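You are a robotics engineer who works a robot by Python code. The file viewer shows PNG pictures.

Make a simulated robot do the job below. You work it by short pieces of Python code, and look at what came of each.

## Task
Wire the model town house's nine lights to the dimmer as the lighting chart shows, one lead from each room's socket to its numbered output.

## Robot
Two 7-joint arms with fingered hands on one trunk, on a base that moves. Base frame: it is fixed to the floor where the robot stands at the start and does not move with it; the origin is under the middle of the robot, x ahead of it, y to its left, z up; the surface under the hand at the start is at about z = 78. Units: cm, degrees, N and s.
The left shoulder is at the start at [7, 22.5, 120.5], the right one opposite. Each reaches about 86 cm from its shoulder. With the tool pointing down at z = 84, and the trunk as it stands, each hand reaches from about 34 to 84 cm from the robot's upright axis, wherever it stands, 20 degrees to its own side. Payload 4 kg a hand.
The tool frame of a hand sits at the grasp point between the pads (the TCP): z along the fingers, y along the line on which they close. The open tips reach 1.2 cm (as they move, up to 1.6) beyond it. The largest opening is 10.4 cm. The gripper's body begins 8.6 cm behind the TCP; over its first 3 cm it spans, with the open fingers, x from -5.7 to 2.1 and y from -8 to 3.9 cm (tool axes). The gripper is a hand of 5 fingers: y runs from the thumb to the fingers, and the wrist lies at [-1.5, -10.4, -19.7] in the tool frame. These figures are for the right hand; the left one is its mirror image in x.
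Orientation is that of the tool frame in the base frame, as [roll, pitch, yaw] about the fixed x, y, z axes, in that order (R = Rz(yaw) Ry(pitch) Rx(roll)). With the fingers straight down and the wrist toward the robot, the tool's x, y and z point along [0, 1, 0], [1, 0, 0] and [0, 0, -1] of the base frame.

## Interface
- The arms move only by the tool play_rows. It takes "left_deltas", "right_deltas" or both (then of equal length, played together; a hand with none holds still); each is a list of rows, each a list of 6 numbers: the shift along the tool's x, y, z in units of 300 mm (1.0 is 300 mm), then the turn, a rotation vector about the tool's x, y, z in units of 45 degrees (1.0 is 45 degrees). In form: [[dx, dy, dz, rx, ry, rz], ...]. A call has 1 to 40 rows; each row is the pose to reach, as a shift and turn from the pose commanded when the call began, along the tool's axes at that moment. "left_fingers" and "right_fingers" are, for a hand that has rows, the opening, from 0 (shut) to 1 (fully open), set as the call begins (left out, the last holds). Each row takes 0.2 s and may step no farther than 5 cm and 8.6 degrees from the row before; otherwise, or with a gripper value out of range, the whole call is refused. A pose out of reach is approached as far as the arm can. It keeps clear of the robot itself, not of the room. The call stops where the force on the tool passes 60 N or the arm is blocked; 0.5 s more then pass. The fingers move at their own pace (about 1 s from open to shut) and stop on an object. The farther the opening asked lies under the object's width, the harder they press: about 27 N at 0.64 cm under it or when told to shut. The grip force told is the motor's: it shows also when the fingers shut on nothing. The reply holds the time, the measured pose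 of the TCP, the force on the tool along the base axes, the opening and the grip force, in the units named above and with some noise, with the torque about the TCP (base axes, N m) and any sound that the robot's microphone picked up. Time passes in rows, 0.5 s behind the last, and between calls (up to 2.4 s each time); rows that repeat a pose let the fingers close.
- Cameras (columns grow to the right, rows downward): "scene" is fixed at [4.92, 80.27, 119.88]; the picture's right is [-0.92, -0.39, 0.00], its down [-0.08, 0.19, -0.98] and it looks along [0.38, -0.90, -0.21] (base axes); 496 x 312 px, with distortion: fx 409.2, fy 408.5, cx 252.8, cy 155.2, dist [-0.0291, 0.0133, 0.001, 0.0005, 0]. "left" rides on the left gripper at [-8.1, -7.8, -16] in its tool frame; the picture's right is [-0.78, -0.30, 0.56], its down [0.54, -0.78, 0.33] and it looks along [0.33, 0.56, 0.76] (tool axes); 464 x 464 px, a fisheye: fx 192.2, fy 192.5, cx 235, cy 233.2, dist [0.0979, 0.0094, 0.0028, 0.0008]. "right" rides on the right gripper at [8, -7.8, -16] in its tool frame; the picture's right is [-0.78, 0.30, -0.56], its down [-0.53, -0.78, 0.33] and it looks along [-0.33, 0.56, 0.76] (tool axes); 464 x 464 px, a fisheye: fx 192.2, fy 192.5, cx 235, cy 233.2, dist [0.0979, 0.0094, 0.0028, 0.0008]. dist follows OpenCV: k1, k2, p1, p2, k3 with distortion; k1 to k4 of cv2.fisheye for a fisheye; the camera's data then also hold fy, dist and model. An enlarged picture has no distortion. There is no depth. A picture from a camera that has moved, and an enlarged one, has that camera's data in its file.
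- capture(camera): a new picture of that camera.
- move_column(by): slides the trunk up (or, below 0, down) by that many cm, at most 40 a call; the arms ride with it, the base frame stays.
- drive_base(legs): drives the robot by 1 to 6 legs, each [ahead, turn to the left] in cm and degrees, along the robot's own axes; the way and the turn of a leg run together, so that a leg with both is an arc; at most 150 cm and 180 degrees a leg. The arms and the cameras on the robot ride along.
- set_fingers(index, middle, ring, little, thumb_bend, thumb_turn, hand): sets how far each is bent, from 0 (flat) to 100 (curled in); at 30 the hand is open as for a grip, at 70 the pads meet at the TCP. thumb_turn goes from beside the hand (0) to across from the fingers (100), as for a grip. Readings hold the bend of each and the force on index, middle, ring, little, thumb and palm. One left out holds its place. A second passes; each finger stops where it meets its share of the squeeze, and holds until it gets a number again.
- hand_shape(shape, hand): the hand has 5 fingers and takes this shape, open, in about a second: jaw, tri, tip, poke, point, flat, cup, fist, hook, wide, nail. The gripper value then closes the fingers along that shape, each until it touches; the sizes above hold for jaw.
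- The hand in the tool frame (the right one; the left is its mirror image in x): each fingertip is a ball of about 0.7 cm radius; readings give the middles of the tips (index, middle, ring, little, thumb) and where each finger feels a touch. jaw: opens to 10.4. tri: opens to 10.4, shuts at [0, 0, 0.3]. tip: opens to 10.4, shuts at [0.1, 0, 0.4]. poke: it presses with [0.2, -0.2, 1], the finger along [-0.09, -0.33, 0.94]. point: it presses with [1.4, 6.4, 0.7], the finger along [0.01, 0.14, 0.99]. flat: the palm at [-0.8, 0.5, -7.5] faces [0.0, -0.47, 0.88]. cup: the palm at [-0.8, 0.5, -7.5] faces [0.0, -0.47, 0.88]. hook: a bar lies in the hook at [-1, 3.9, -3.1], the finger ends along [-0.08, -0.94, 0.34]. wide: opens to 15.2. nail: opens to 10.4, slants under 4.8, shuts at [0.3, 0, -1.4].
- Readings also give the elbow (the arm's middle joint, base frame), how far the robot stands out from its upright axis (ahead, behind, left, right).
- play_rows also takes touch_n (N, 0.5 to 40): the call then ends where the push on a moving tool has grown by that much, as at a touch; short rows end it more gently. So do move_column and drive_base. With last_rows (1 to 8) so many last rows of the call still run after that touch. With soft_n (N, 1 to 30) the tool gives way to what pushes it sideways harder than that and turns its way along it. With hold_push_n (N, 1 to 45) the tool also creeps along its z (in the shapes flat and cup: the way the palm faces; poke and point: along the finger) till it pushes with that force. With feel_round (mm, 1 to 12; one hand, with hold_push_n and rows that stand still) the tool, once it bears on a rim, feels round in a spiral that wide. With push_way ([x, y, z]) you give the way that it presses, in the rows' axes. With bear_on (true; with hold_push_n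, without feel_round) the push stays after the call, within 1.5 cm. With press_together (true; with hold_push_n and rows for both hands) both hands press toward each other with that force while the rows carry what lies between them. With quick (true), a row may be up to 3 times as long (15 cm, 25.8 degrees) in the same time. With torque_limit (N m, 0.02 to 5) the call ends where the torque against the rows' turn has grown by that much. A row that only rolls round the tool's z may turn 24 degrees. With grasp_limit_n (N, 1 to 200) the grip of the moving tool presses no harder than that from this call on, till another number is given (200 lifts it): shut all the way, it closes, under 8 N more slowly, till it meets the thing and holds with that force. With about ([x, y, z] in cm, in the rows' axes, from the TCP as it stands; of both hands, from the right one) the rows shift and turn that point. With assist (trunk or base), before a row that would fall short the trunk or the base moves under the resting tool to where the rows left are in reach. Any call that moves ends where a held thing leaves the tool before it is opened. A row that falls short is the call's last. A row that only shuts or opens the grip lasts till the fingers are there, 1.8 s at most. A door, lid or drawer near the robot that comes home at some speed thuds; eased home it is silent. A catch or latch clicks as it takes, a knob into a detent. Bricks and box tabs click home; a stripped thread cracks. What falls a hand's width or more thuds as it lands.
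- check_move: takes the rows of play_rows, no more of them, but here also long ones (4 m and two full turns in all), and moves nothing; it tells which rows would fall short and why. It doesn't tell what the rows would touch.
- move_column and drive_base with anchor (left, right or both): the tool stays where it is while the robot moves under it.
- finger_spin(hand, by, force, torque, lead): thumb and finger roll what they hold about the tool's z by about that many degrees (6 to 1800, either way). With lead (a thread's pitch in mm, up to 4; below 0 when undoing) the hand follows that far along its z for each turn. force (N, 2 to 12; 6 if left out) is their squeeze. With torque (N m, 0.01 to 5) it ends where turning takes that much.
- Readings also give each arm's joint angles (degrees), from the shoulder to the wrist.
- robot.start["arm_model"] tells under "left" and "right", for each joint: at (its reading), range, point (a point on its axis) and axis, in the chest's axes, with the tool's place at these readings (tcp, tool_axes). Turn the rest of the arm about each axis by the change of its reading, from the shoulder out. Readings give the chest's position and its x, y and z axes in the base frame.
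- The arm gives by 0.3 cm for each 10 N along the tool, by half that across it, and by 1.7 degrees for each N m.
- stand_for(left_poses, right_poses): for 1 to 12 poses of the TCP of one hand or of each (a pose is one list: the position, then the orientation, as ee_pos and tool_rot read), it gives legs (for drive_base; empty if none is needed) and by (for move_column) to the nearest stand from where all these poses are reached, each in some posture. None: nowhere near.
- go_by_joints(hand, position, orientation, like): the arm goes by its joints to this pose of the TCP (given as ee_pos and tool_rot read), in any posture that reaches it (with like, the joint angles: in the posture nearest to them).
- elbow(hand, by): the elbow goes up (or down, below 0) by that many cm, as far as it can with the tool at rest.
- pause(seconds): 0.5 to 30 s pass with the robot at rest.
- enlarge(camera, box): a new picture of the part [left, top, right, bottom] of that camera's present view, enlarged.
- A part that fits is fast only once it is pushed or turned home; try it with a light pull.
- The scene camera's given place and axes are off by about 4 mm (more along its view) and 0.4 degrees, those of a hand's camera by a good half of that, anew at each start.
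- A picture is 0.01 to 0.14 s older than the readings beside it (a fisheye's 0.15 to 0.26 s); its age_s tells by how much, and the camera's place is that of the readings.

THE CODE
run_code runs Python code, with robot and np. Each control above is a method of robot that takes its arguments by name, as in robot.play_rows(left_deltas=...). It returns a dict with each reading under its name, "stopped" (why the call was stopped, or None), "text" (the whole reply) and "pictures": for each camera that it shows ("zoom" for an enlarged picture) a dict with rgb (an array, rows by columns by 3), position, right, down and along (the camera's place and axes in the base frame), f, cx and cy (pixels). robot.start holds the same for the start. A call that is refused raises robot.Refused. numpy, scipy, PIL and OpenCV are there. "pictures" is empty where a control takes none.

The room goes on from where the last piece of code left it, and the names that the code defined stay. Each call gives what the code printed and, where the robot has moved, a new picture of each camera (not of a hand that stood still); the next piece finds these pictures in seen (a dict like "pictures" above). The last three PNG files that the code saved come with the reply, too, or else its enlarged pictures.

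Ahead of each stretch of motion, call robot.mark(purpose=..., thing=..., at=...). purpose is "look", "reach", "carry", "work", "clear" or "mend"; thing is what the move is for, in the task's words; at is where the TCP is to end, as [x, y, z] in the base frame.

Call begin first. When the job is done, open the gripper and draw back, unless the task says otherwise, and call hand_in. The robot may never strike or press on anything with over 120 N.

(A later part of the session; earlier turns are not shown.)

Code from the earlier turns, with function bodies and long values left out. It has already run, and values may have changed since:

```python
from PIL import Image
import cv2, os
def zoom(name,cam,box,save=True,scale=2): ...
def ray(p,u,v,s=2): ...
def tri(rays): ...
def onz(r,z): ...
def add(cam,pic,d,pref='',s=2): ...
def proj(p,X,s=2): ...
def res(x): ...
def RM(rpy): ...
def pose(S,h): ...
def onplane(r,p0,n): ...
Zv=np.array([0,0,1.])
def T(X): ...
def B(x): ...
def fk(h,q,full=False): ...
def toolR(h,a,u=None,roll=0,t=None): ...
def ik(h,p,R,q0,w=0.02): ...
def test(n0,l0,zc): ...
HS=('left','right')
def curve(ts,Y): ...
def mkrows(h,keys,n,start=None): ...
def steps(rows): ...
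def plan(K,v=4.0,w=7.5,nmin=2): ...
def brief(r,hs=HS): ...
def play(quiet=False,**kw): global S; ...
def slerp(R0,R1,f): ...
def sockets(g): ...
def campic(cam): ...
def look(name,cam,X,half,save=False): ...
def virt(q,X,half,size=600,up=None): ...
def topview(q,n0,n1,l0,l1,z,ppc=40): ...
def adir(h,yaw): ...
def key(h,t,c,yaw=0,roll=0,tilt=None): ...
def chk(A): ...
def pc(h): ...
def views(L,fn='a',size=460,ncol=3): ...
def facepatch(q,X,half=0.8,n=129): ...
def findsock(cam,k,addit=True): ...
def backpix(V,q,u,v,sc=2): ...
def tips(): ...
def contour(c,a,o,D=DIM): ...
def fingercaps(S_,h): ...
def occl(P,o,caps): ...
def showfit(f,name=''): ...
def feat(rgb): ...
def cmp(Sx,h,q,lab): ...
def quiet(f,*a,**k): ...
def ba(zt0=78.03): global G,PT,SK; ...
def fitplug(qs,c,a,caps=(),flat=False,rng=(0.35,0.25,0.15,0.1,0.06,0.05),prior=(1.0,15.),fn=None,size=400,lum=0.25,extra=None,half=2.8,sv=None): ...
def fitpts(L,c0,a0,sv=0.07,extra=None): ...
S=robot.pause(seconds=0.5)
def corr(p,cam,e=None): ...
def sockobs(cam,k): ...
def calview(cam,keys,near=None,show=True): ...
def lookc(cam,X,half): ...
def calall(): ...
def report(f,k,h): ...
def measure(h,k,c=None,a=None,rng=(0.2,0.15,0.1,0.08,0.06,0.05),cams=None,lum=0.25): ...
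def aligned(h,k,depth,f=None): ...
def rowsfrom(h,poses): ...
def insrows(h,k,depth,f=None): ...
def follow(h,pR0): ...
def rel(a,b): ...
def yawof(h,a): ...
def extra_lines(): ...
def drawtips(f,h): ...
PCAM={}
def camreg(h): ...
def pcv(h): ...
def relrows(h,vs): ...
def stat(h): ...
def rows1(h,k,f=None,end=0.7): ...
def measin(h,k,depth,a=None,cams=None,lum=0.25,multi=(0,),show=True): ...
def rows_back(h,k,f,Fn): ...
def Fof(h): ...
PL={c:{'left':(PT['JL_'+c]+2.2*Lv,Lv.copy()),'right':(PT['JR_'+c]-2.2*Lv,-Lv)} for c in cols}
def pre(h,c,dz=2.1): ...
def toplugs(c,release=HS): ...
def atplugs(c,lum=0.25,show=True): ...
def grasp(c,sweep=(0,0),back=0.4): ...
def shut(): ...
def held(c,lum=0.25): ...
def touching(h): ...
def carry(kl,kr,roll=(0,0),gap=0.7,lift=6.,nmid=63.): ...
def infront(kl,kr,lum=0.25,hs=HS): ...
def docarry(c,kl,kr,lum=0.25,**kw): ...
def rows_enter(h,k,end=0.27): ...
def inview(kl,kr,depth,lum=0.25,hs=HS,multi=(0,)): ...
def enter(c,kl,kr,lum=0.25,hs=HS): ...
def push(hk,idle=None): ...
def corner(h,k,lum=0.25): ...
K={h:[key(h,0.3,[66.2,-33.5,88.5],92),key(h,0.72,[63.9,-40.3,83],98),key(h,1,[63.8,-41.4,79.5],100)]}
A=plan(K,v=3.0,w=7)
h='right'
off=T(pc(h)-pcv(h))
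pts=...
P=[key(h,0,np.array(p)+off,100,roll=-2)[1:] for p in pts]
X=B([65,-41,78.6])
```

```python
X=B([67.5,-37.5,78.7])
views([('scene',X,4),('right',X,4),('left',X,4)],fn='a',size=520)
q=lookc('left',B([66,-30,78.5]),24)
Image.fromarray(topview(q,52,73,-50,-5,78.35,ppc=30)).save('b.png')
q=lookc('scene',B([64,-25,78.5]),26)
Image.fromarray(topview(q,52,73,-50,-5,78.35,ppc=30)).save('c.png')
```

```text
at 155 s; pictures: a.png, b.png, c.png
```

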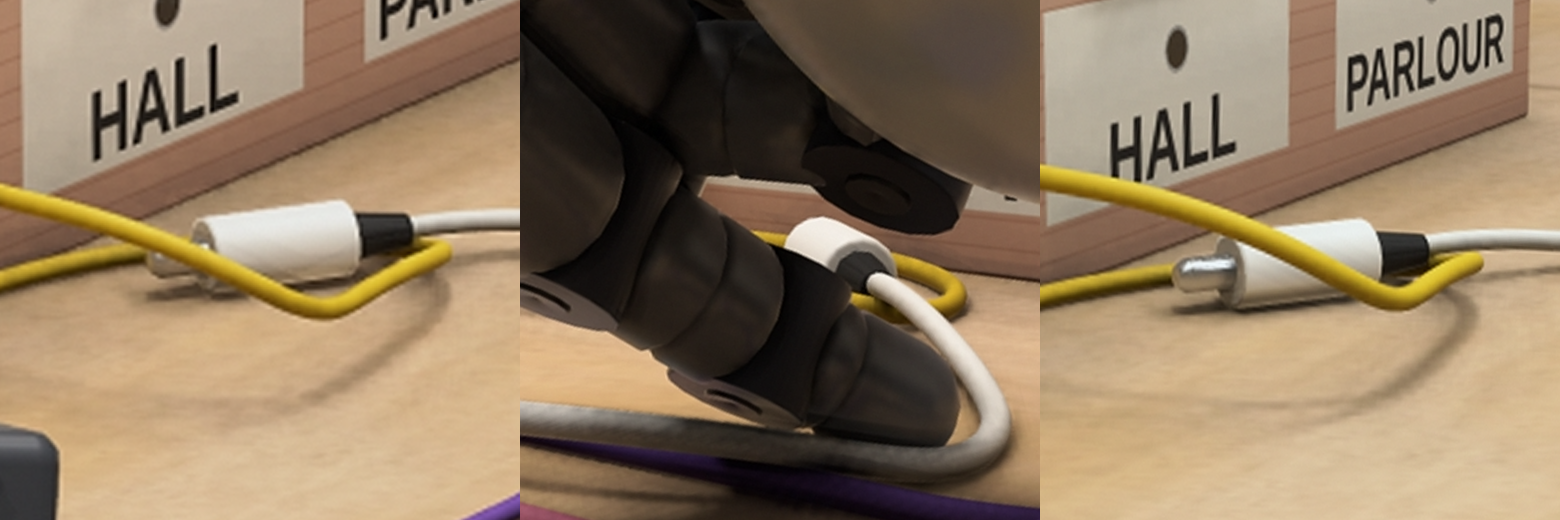

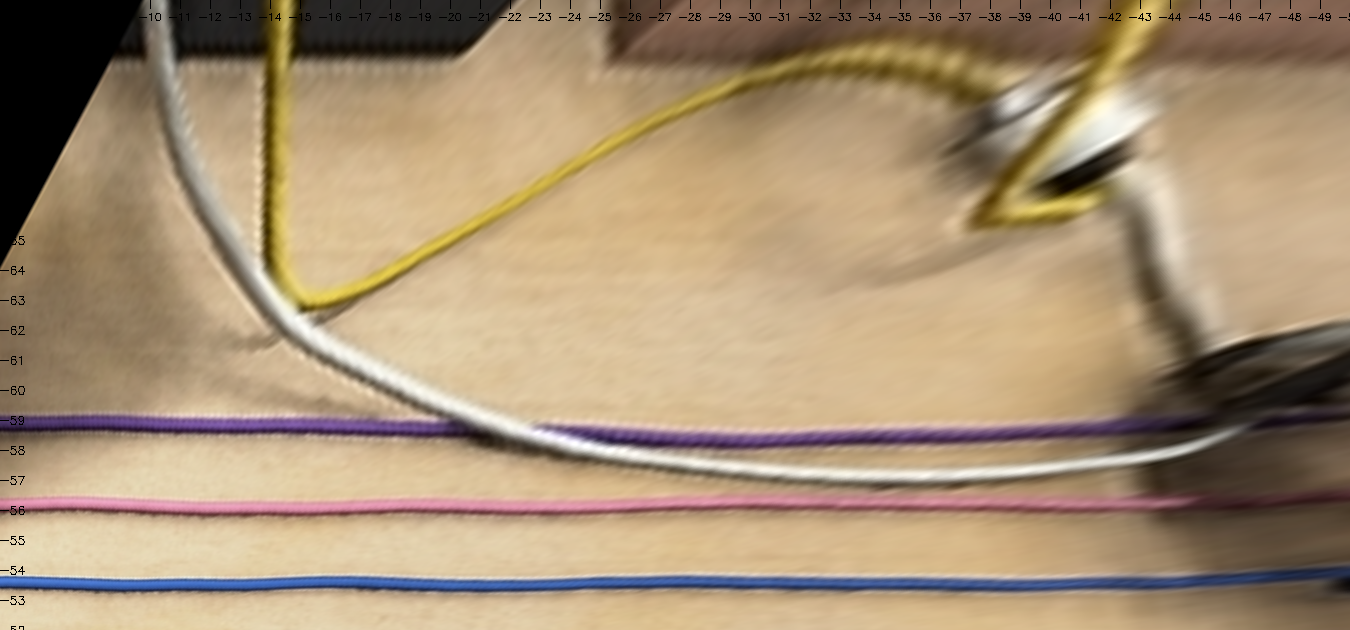

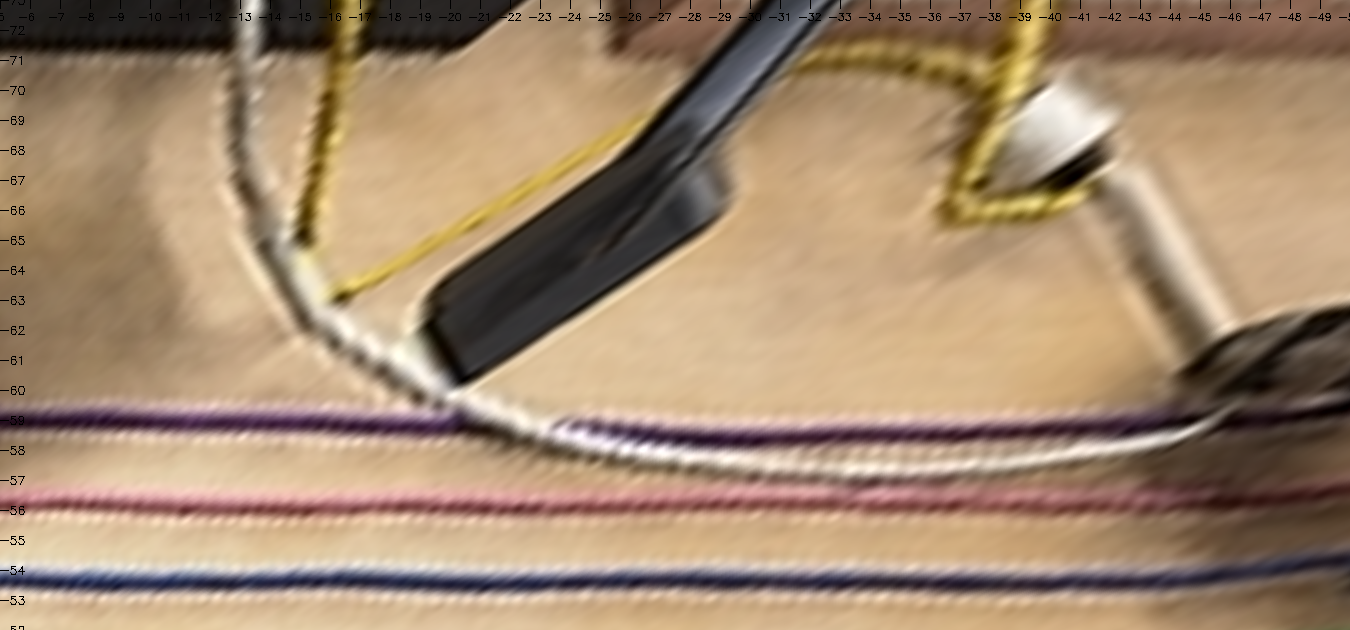

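```python
h='right'
vs=[[0.05,-0.5,0.02],[0.1,-1.3,0.02],[0.12,-2.2,0.02],[0.15,-3.0,0.02],[0.15,-3.6,0.02],[0.15,-3.9,0.02]]
robot.mark(purpose='mend',thing='white lead: draw the fallen plug off the yellow cable',at=(pose(S,h)[0]+B(vs[-1])).tolist())
play(quiet=True,right_deltas=relrows(h,vs),touch_n=5);stat(h)
quiet(calall);print(T(pcv(h)))
X=B([65.5,-42,78.6]);views([('scene',X,6),('right',X,6),('left',X,6)],fn='a',size=520)
```

```text
None pc [ 60.95 -50.83  78.94] F [-0.49  0.53 -0.2 ] [0.3, 0.1] [] [[-0.03, 1.52, 0.37], [-0.01, -1.59, 0.25]] []
[ 60.88 -50.78  78.96]
at 158 s; pictures: scene, right, a.png
```

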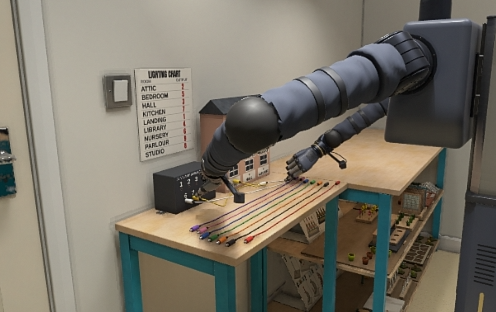

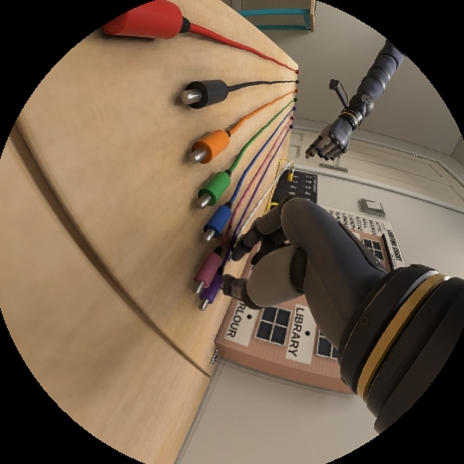

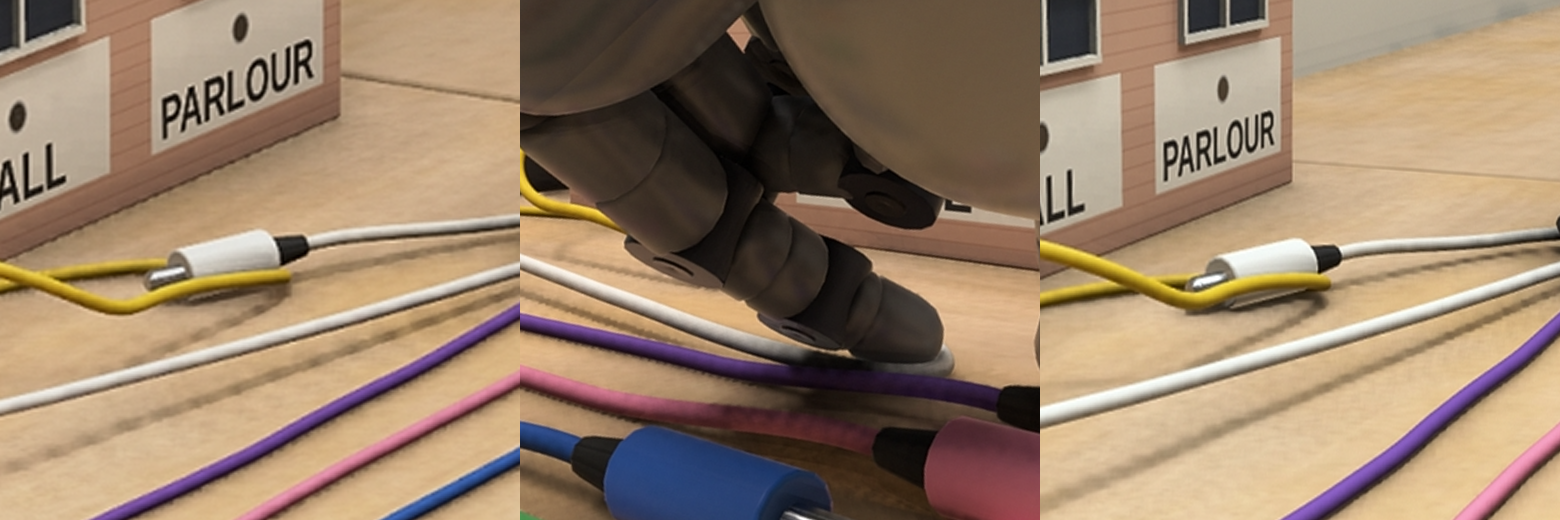

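```python
X=B([66.2,-41.3,78.9])
views([('scene',X,3.5),('left',X,3.5),('right',X,3.5)],fn='a',size=560)
caps=fingercaps(S,'right')
a0=adir('right',145)-Zv*0.15
f=fitplug([lookc('scene',X,4.5),lookc('left',X,4.5)],X,a0,caps=caps,size=420,lum=0.6,rng=(0.6,0.4,0.25,0.15,0.1,0.08),prior=(1.5,20.))
showfit(f);Image.fromarray(np.hstack(f['ims'])).save('b.png')
views([('scene',B([66,-12,80]),9),('left',B([66,-12,80]),9),('right',B([66,-12,80]),9)],fn='c',size=500)
```

```text
c [ 65.67 -40.63  79.14] az 69.3 el -6.3 sd [0.12 0.39 0.1  1.58 0.84] [19, 19] 0.36
at 158 s; pictures: a.png, b.png, c.png
```

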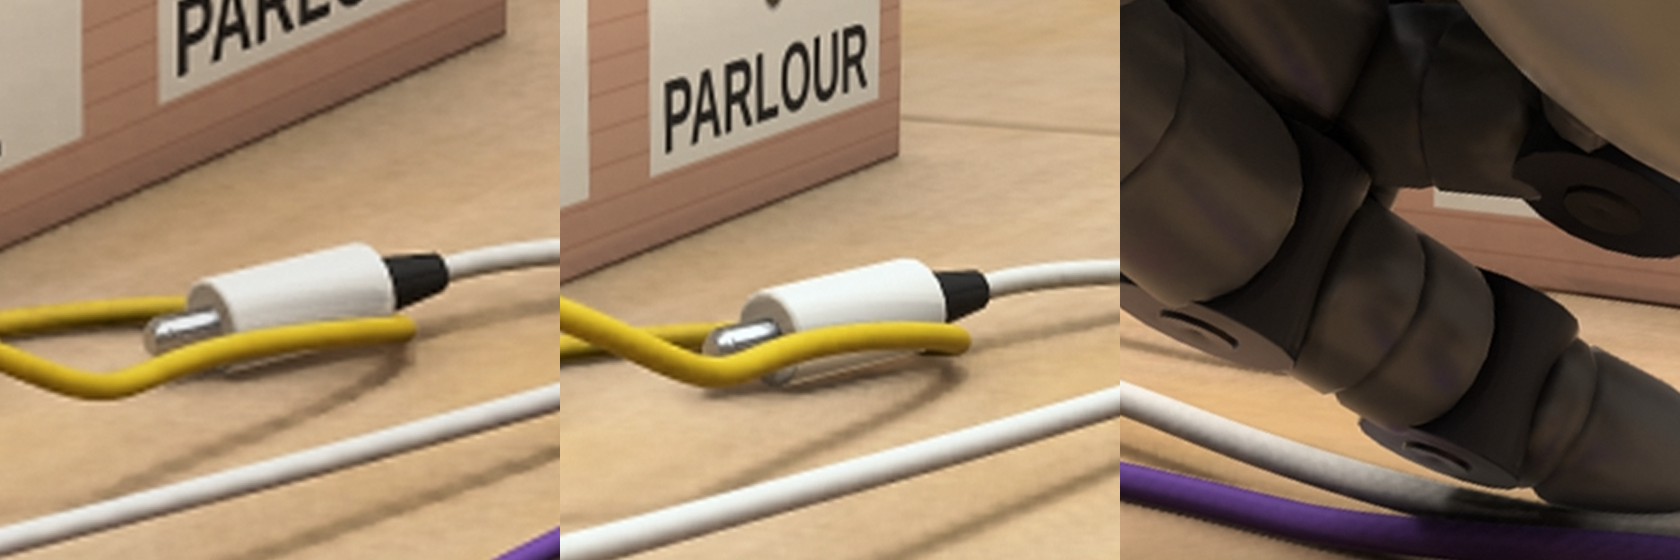

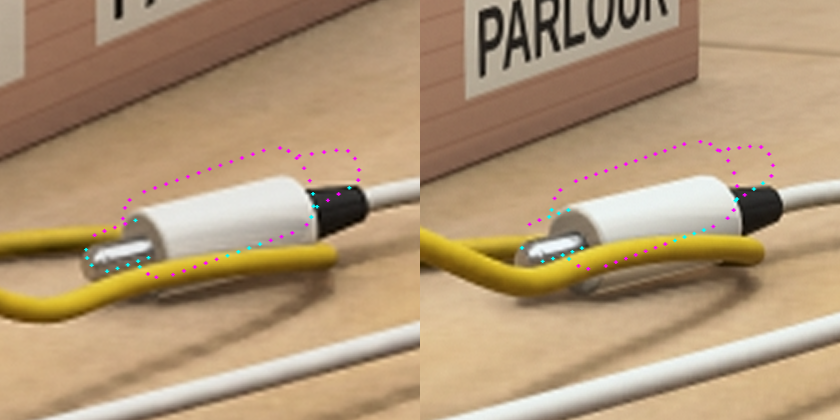

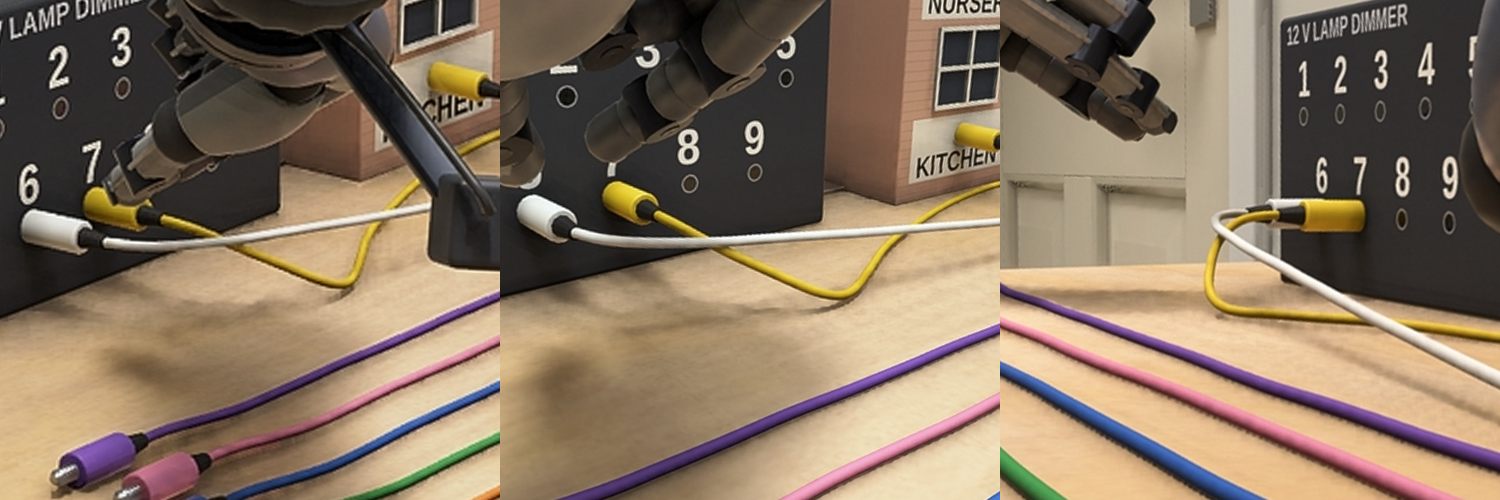

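```python
h='right';c0=T(pc(h))
K={h:[key(h,0.14,c0+[0.3,1.0,0.15],100,roll=-2),key(h,0.38,c0+[0.7,2.0,2.2],106),key(h,1,[64.4,-43.4,81.4],135)]}
A=plan(K,v=2.0,w=7)
if chk(A):
    robot.mark(purpose='mend',thing='white lead: reach for the fallen plug',at=K[h][-1][1].tolist())
    play(quiet=True,**A,right_fingers=0.145);stat(h)
    quiet(calall);print(T(pcv(h)))
    X=B([66,-41.5,78.9]);views([('scene',X,4),('right',X,4),('left',X,4)],fn='a',size=560)
```

```text
9 rows; every row is in reach
None pc [ 64.6  -43.58  81.33] F [-0.77  0.38  0.  ] [0.0, 0.0] [] [[0.07, 1.56, 0.37], [0.03, -1.49, 0.37]] []
[ 64.51 -43.55  81.3 ]
at 160 s; pictures: scene, right, a.png
```

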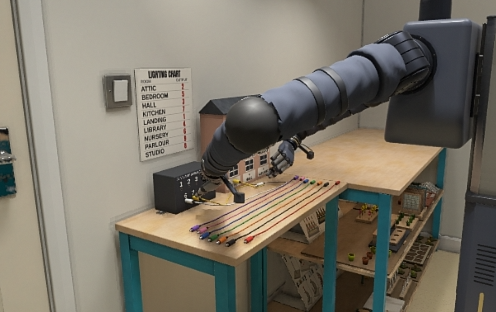

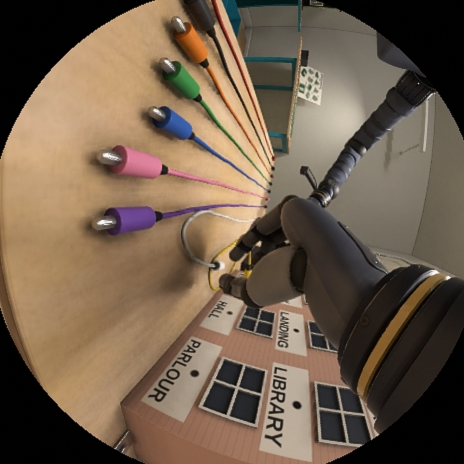

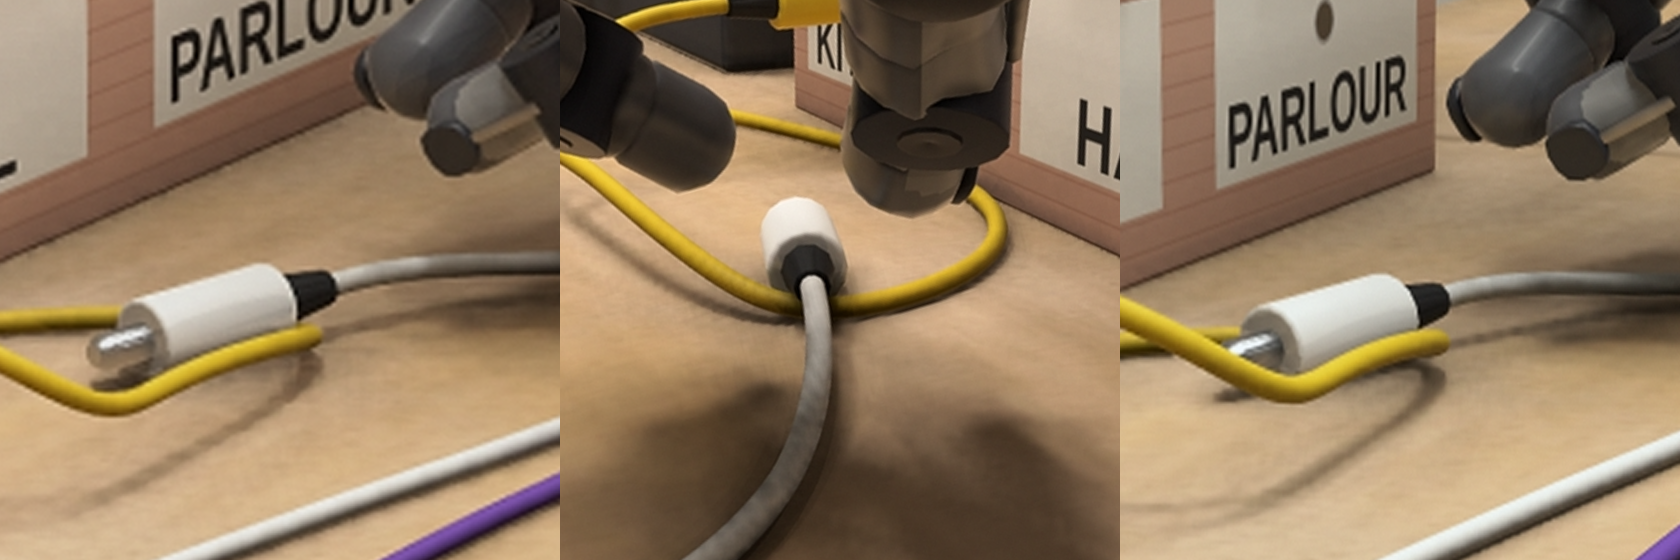

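```python
X=B([66.1,-40.7,78.85]);caps=fingercaps(S,'right')
qs=[lookc('right',X,5),lookc('scene',X,5),lookc('left',X,5)]
a0=adir('right',152)-Zv*0.17
f=fitplug(qs,X,a0,caps=caps,size=420,lum=0.6,rng=(0.45,0.3,0.2,0.15,0.1,0.08),prior=(1.0,15.))
showfit(f);print(yawof('right',f['a']),f['sh']);Image.fromarray(np.hstack(f['ims'])).save('a.png')
Image.fromarray(np.hstack([topview(qs[0],62,71,-45,-35,z,ppc=70) for z in (78.35,)]+[topview(qs[2],62,71,-45,-35,78.35,ppc=70)])).save('b.png')
```

```text
c [ 66.12 -40.96  78.86] az 52.8 el -11.9 sd [0.03 0.05 0.02 0.82 0.38] [28, 16, 22] 0.28
142.78008964429955 [ 0.    0.    0.    0.02 -0.   -0.01]
at 160 s; pictures: a.png, b.png
```

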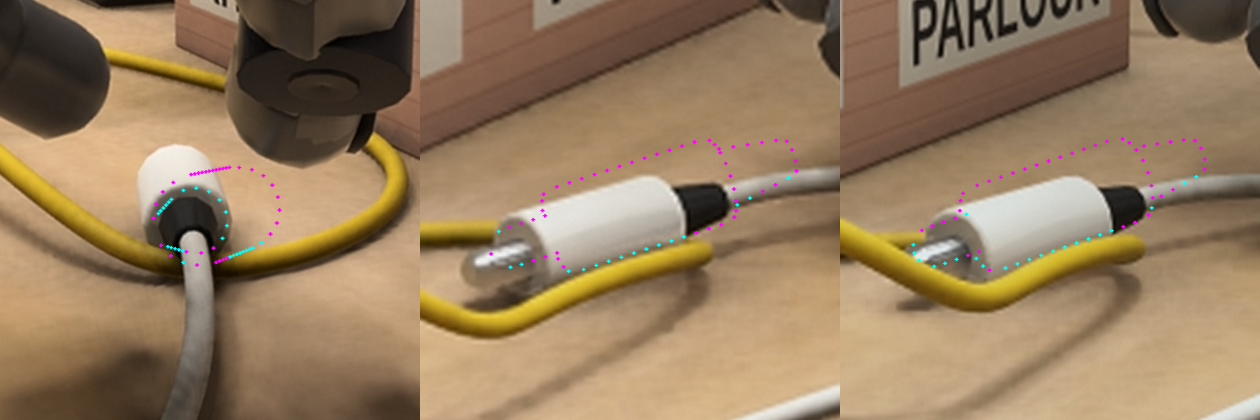

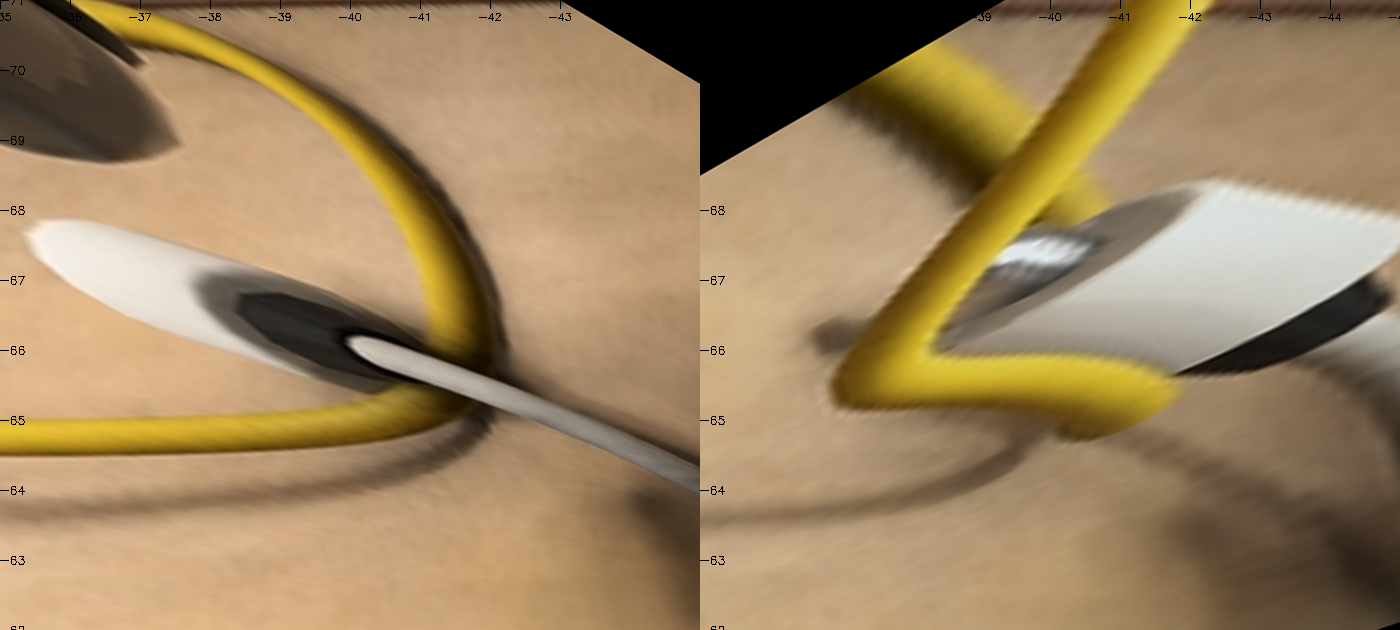

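```python
Vs=f['Vs']
g=fitpts([(Vs[0],-2.2,195,238),(Vs[0],1.2,176,182),(Vs[1],2.15,52,272),(Vs[1],-2.2,305,200),(Vs[2],-2.2,301,205),(Vs[2],1.2,122,251)],X,a0);showfit(g)
f=fitplug(qs,g['c'],g['a'],caps=caps,size=420,lum=0.6,rng=(0.2,0.15,0.1,0.08,0.06),prior=(0.5,8.))
showfit(f);print(yawof('right',f['a']),f['sh']);Image.fromarray(np.hstack(f['ims'])).save('a.png')
```

```text
c [ 66.06 -39.81  78.73] az 71.7 el -2.5 sd [0.05 0.09 0.04 0.44 0.34] 6 0.79
 c [ 66.08 -39.73  78.71] az 72.5 el -1.4 sd [0.02 0.04 0.02 0.42 0.33] [47, 38, 36] 0.19
162.53280837418546 [-0.01  0.01 -0.01 -0.02  0.   -0.  ]
at 160 s; pictures: a.png
```

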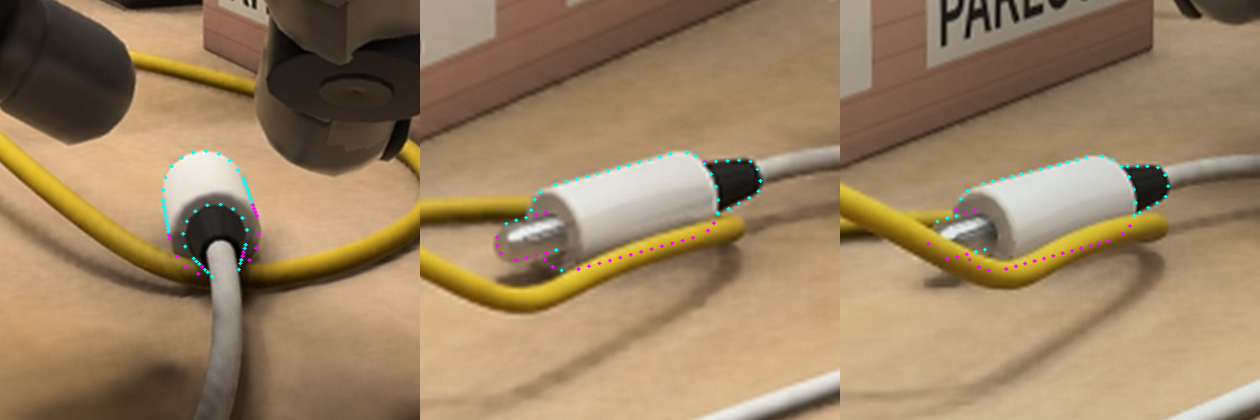

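```python
FW=f
X=B([64.9,-43.3,78.8])
Vc=[virt(lookc(c,X,4),X,2.5,500) for c in('right','scene','left')]
ims=[]
for V in Vc:
    im=V['rgb'].copy()
    for s in(-2.2,-3,-3.6,-4.4):
        u=proj(V,FW['c']+FW['a']*s,1);cv2.circle(im,(int(u[0]),int(u[1])),3,(255,0,0),-1)
    ims.append(im)
Image.fromarray(np.hstack(ims)).save('a.png')
print([T(FW['c']+FW['a']*s) for s in(-2.2,-3,-3.6,-4.4)])
```

```text
[array([ 65.42, -41.83,  78.76]), array([ 65.18, -42.59,  78.78]), array([ 65.  , -43.17,  78.79]), array([ 64.76, -43.93,  78.81])]
at 160 s; pictures: a.png
```

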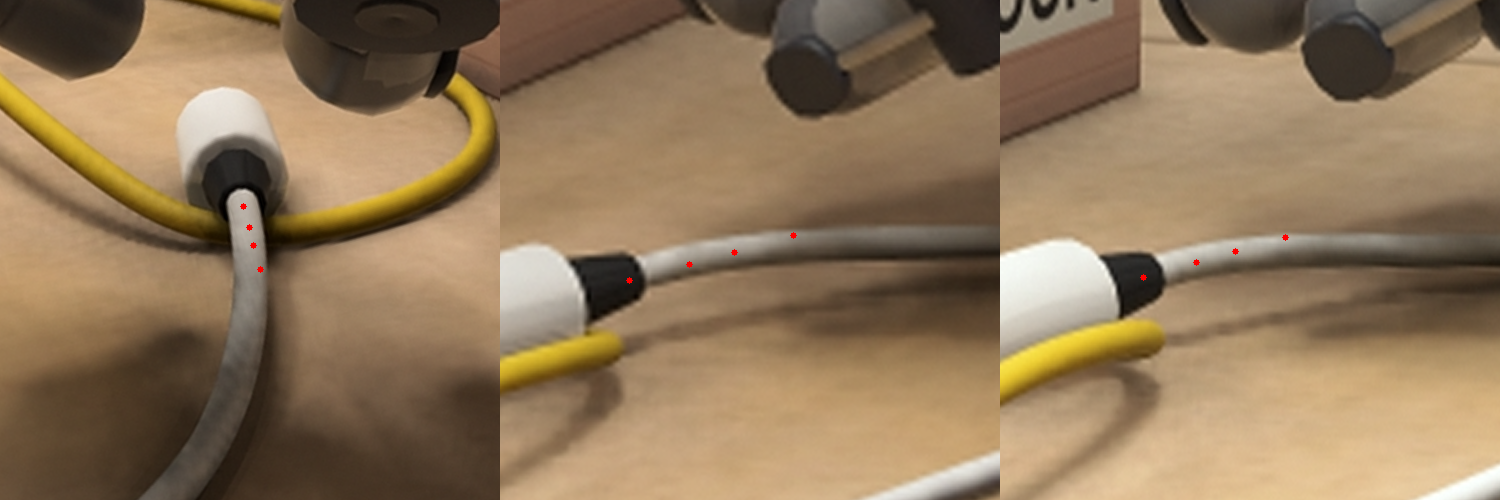

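```python
h='right';off=T(pc(h)-pcv(h));print(off)
g=np.array([65.03,-43.05,78.86])
P=[key(h,0,g+off+[-0.1*w,-0.1*w,z],yw)[1:] for z,w,yw in((1.7,2,138),(0.9,1,140),(0.35,0,140),(0.08,0,140),(0,0,140))]
robot.mark(purpose='mend',thing='white lead: pinch its cable behind the plug',at=P[-1][0].tolist())
play(quiet=True,right_deltas=rowsfrom(h,P),right_fingers=0.1);stat(h)
quiet(calall);print(T(pcv(h)))
X=B([65.3,-42.3,78.9]);views([('scene',X,3),('right',X,3),('left',X,3)],fn='a',size=520)
```

```text
[ 0.09 -0.04  0.02]
None pc [ 65.08 -43.04  78.95] F [0.38 0.77 0.4 ] [0.0, 0.1] [] [[0.15, 1.09, 0.33], [0.03, -1.23, 0.33]] []
[ 65.05 -42.89  78.98]
at 161 s; pictures: scene, right, a.png
```

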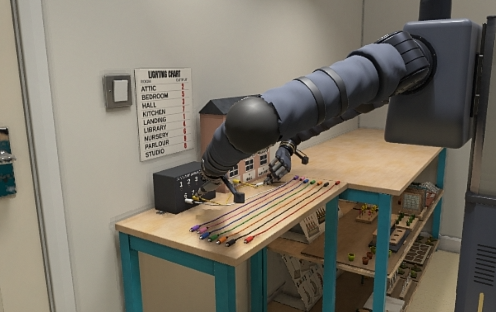

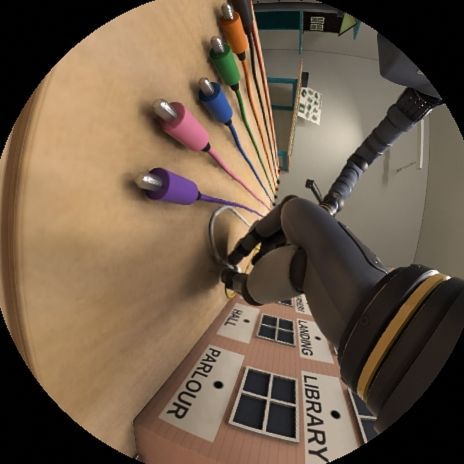

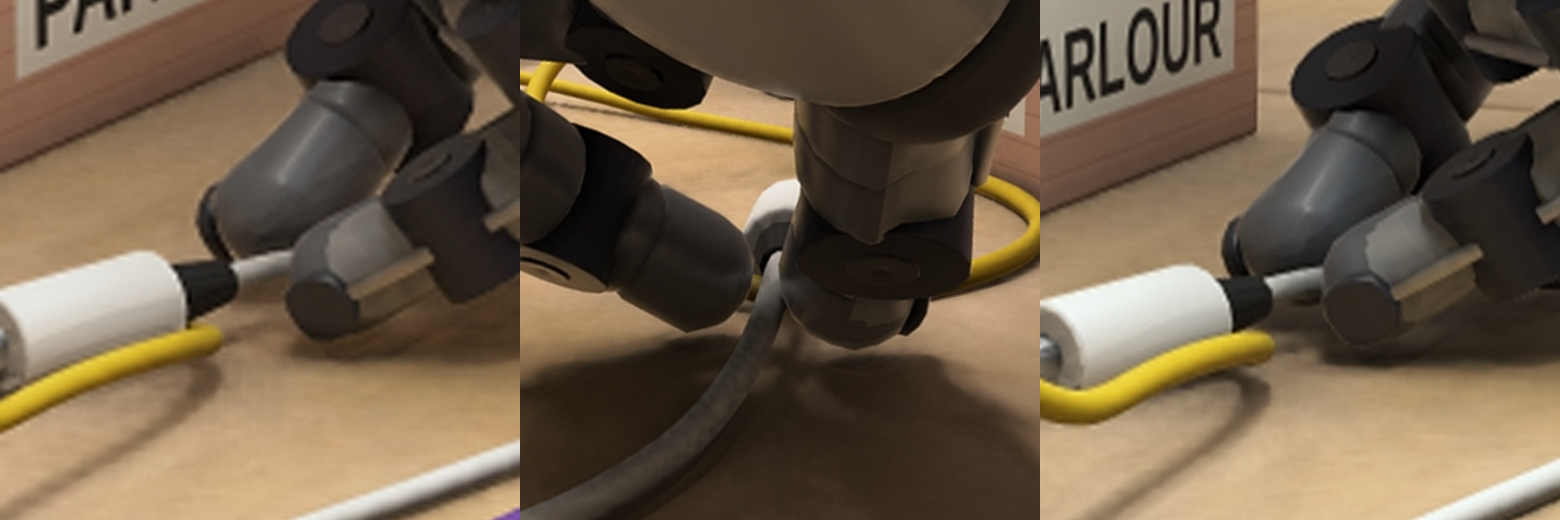

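```python
h='right'
play(quiet=True,right_deltas=relrows(h,[[0,-0.08,-0.15]]*4),right_fingers=0,grasp_limit_n=5);stat(h);print(S['right_gripper_width'])
quiet(calall);print(T(pcv(h)))
X=B([65.3,-42.3,78.9]);views([('scene',X,3),('right',X,3),('left',X,3)],fn='a',size=520)
```

```text
None pc [ 64.88 -43.04  78.8 ] F [-0.56  0.16  2.76] [3.1, 0.1] [[0.44, 1.09, 1.27]] [[0.11, 0.69, 0.46], [0.03, -0.42, 0.36]] []
0.03
[ 64.96 -42.97  78.87]
at 162 s; pictures: scene, right, a.png
```

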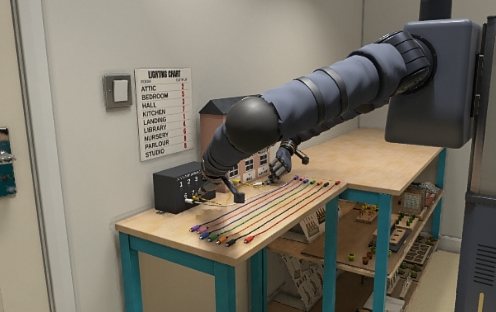

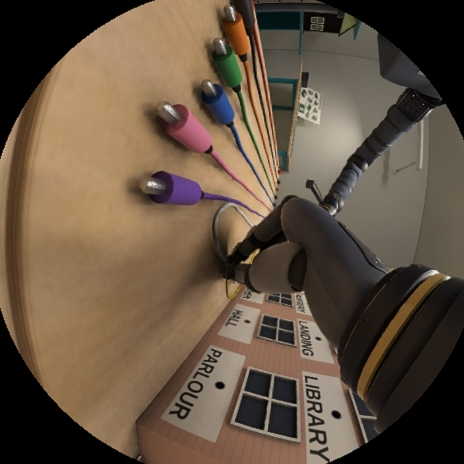

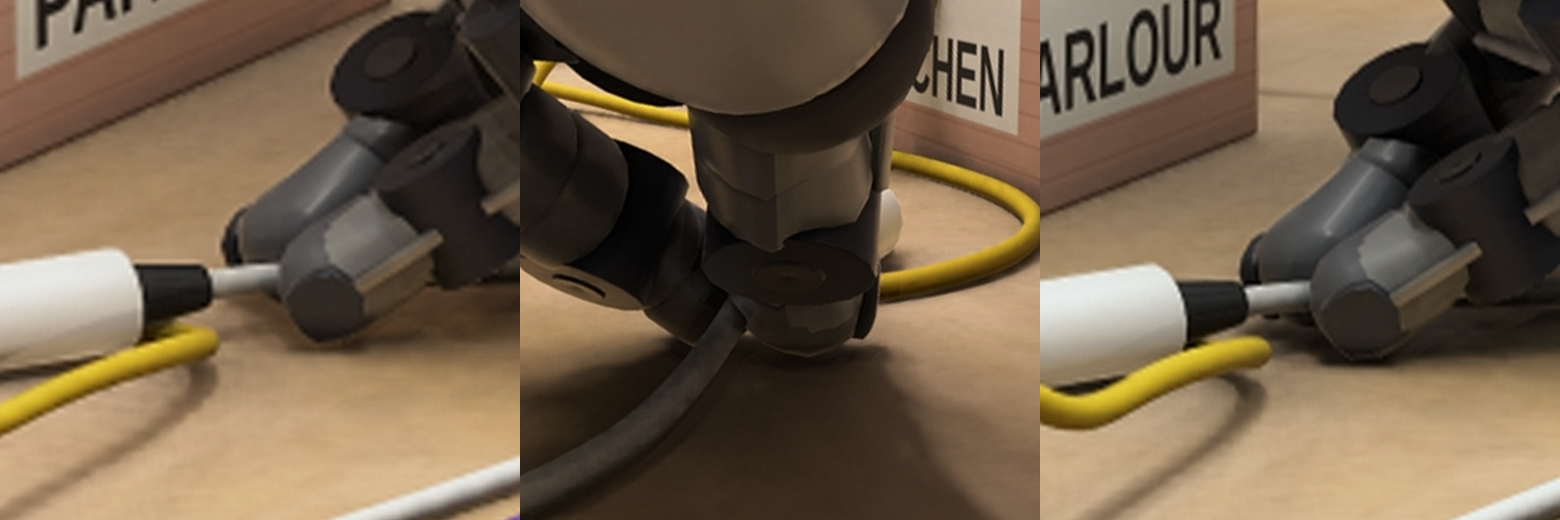

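```python
h='right';c0=T(pc(h))
K={h:[key(h,0.4,c0+[-0.1,-0.1,1.2],138),key(h,1,c0+[-0.7,-0.8,3.0],128)]}
A=plan(K,v=0.9,w=4)
robot.mark(purpose='mend',thing='white lead: lift its plug out of the yellow loop',at=K[h][-1][1].tolist())
play(quiet=True,**A);stat(h);print(S['right_gripper_width'])
quiet(calall);print(T(pcv(h)))
X=B([65.3,-42.3,80]);views([('scene',X,4),('right',X,4),('left',X,4)],fn='a',size=520)
```

```text
None pc [ 64.21 -43.95  81.77] F [-0.33  0.15 -0.3 ] [0.1, 0.0] [] [[0.29, 0.73, 0.55], [0.01, -0.51, 0.35]] []
0.03
[ 64.31 -43.8   81.75]
at 164 s; pictures: scene, right, a.png
```

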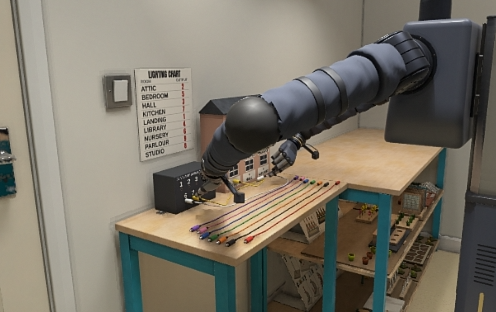

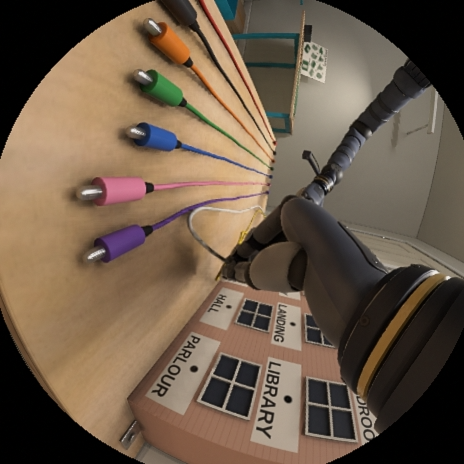

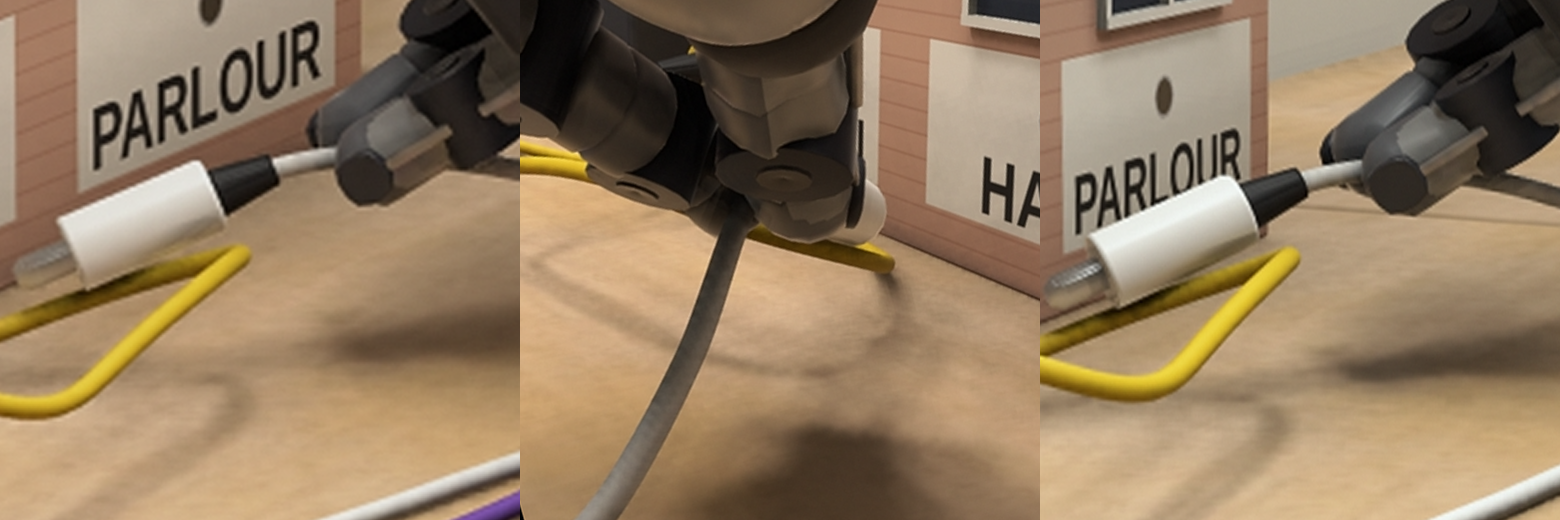

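```python
h='right';c0=T(pc(h))
K={h:[key(h,0.55,[62.6,-46.0,81.2],103),key(h,0.85,[61.9,-46.5,79.5],91),key(h,1,[61.8,-46.5,79.0],90)]}
A=plan(K,v=1.2,w=5.5)
if chk(A):
    robot.mark(purpose='mend',thing='white lead: lay its plug on the free table',at=K[h][-1][1].tolist())
    play(quiet=True,**A);stat(h)
    play(quiet=True,right_deltas=relrows(h,[[0,0,0],[0,0,0],[0,0,0.2],[0.3,0,0.9],[1.0,0,1.5]]),right_fingers=0.145);stat(h)
    quiet(calall);print(T(pcv(h)))
    X=B([65.3,-46,78.7]);views([('scene',X,4),('right',X,4),('left',X,4)],fn='a',size=520)
```

```text
11 rows; every row is in reach
None pc [ 61.76 -46.61  78.9 ] F [ 0.3   0.05 -0.1 ] [0.9, 0.0] [[0.37, 1.03, 1.16]] [[0.29, 0.73, 0.55], [0.01, -0.51, 0.35]] []
None pc [ 62.84 -46.48  80.52] F [-0.18  0.48 -0.3 ] [0.0, 0.0] [] [[-0.07, 1.52, 0.36], [-0.05, -1.6, 0.29]] []
[ 62.69 -46.46  80.37]
at 169 s; pictures: scene, right, a.png
```

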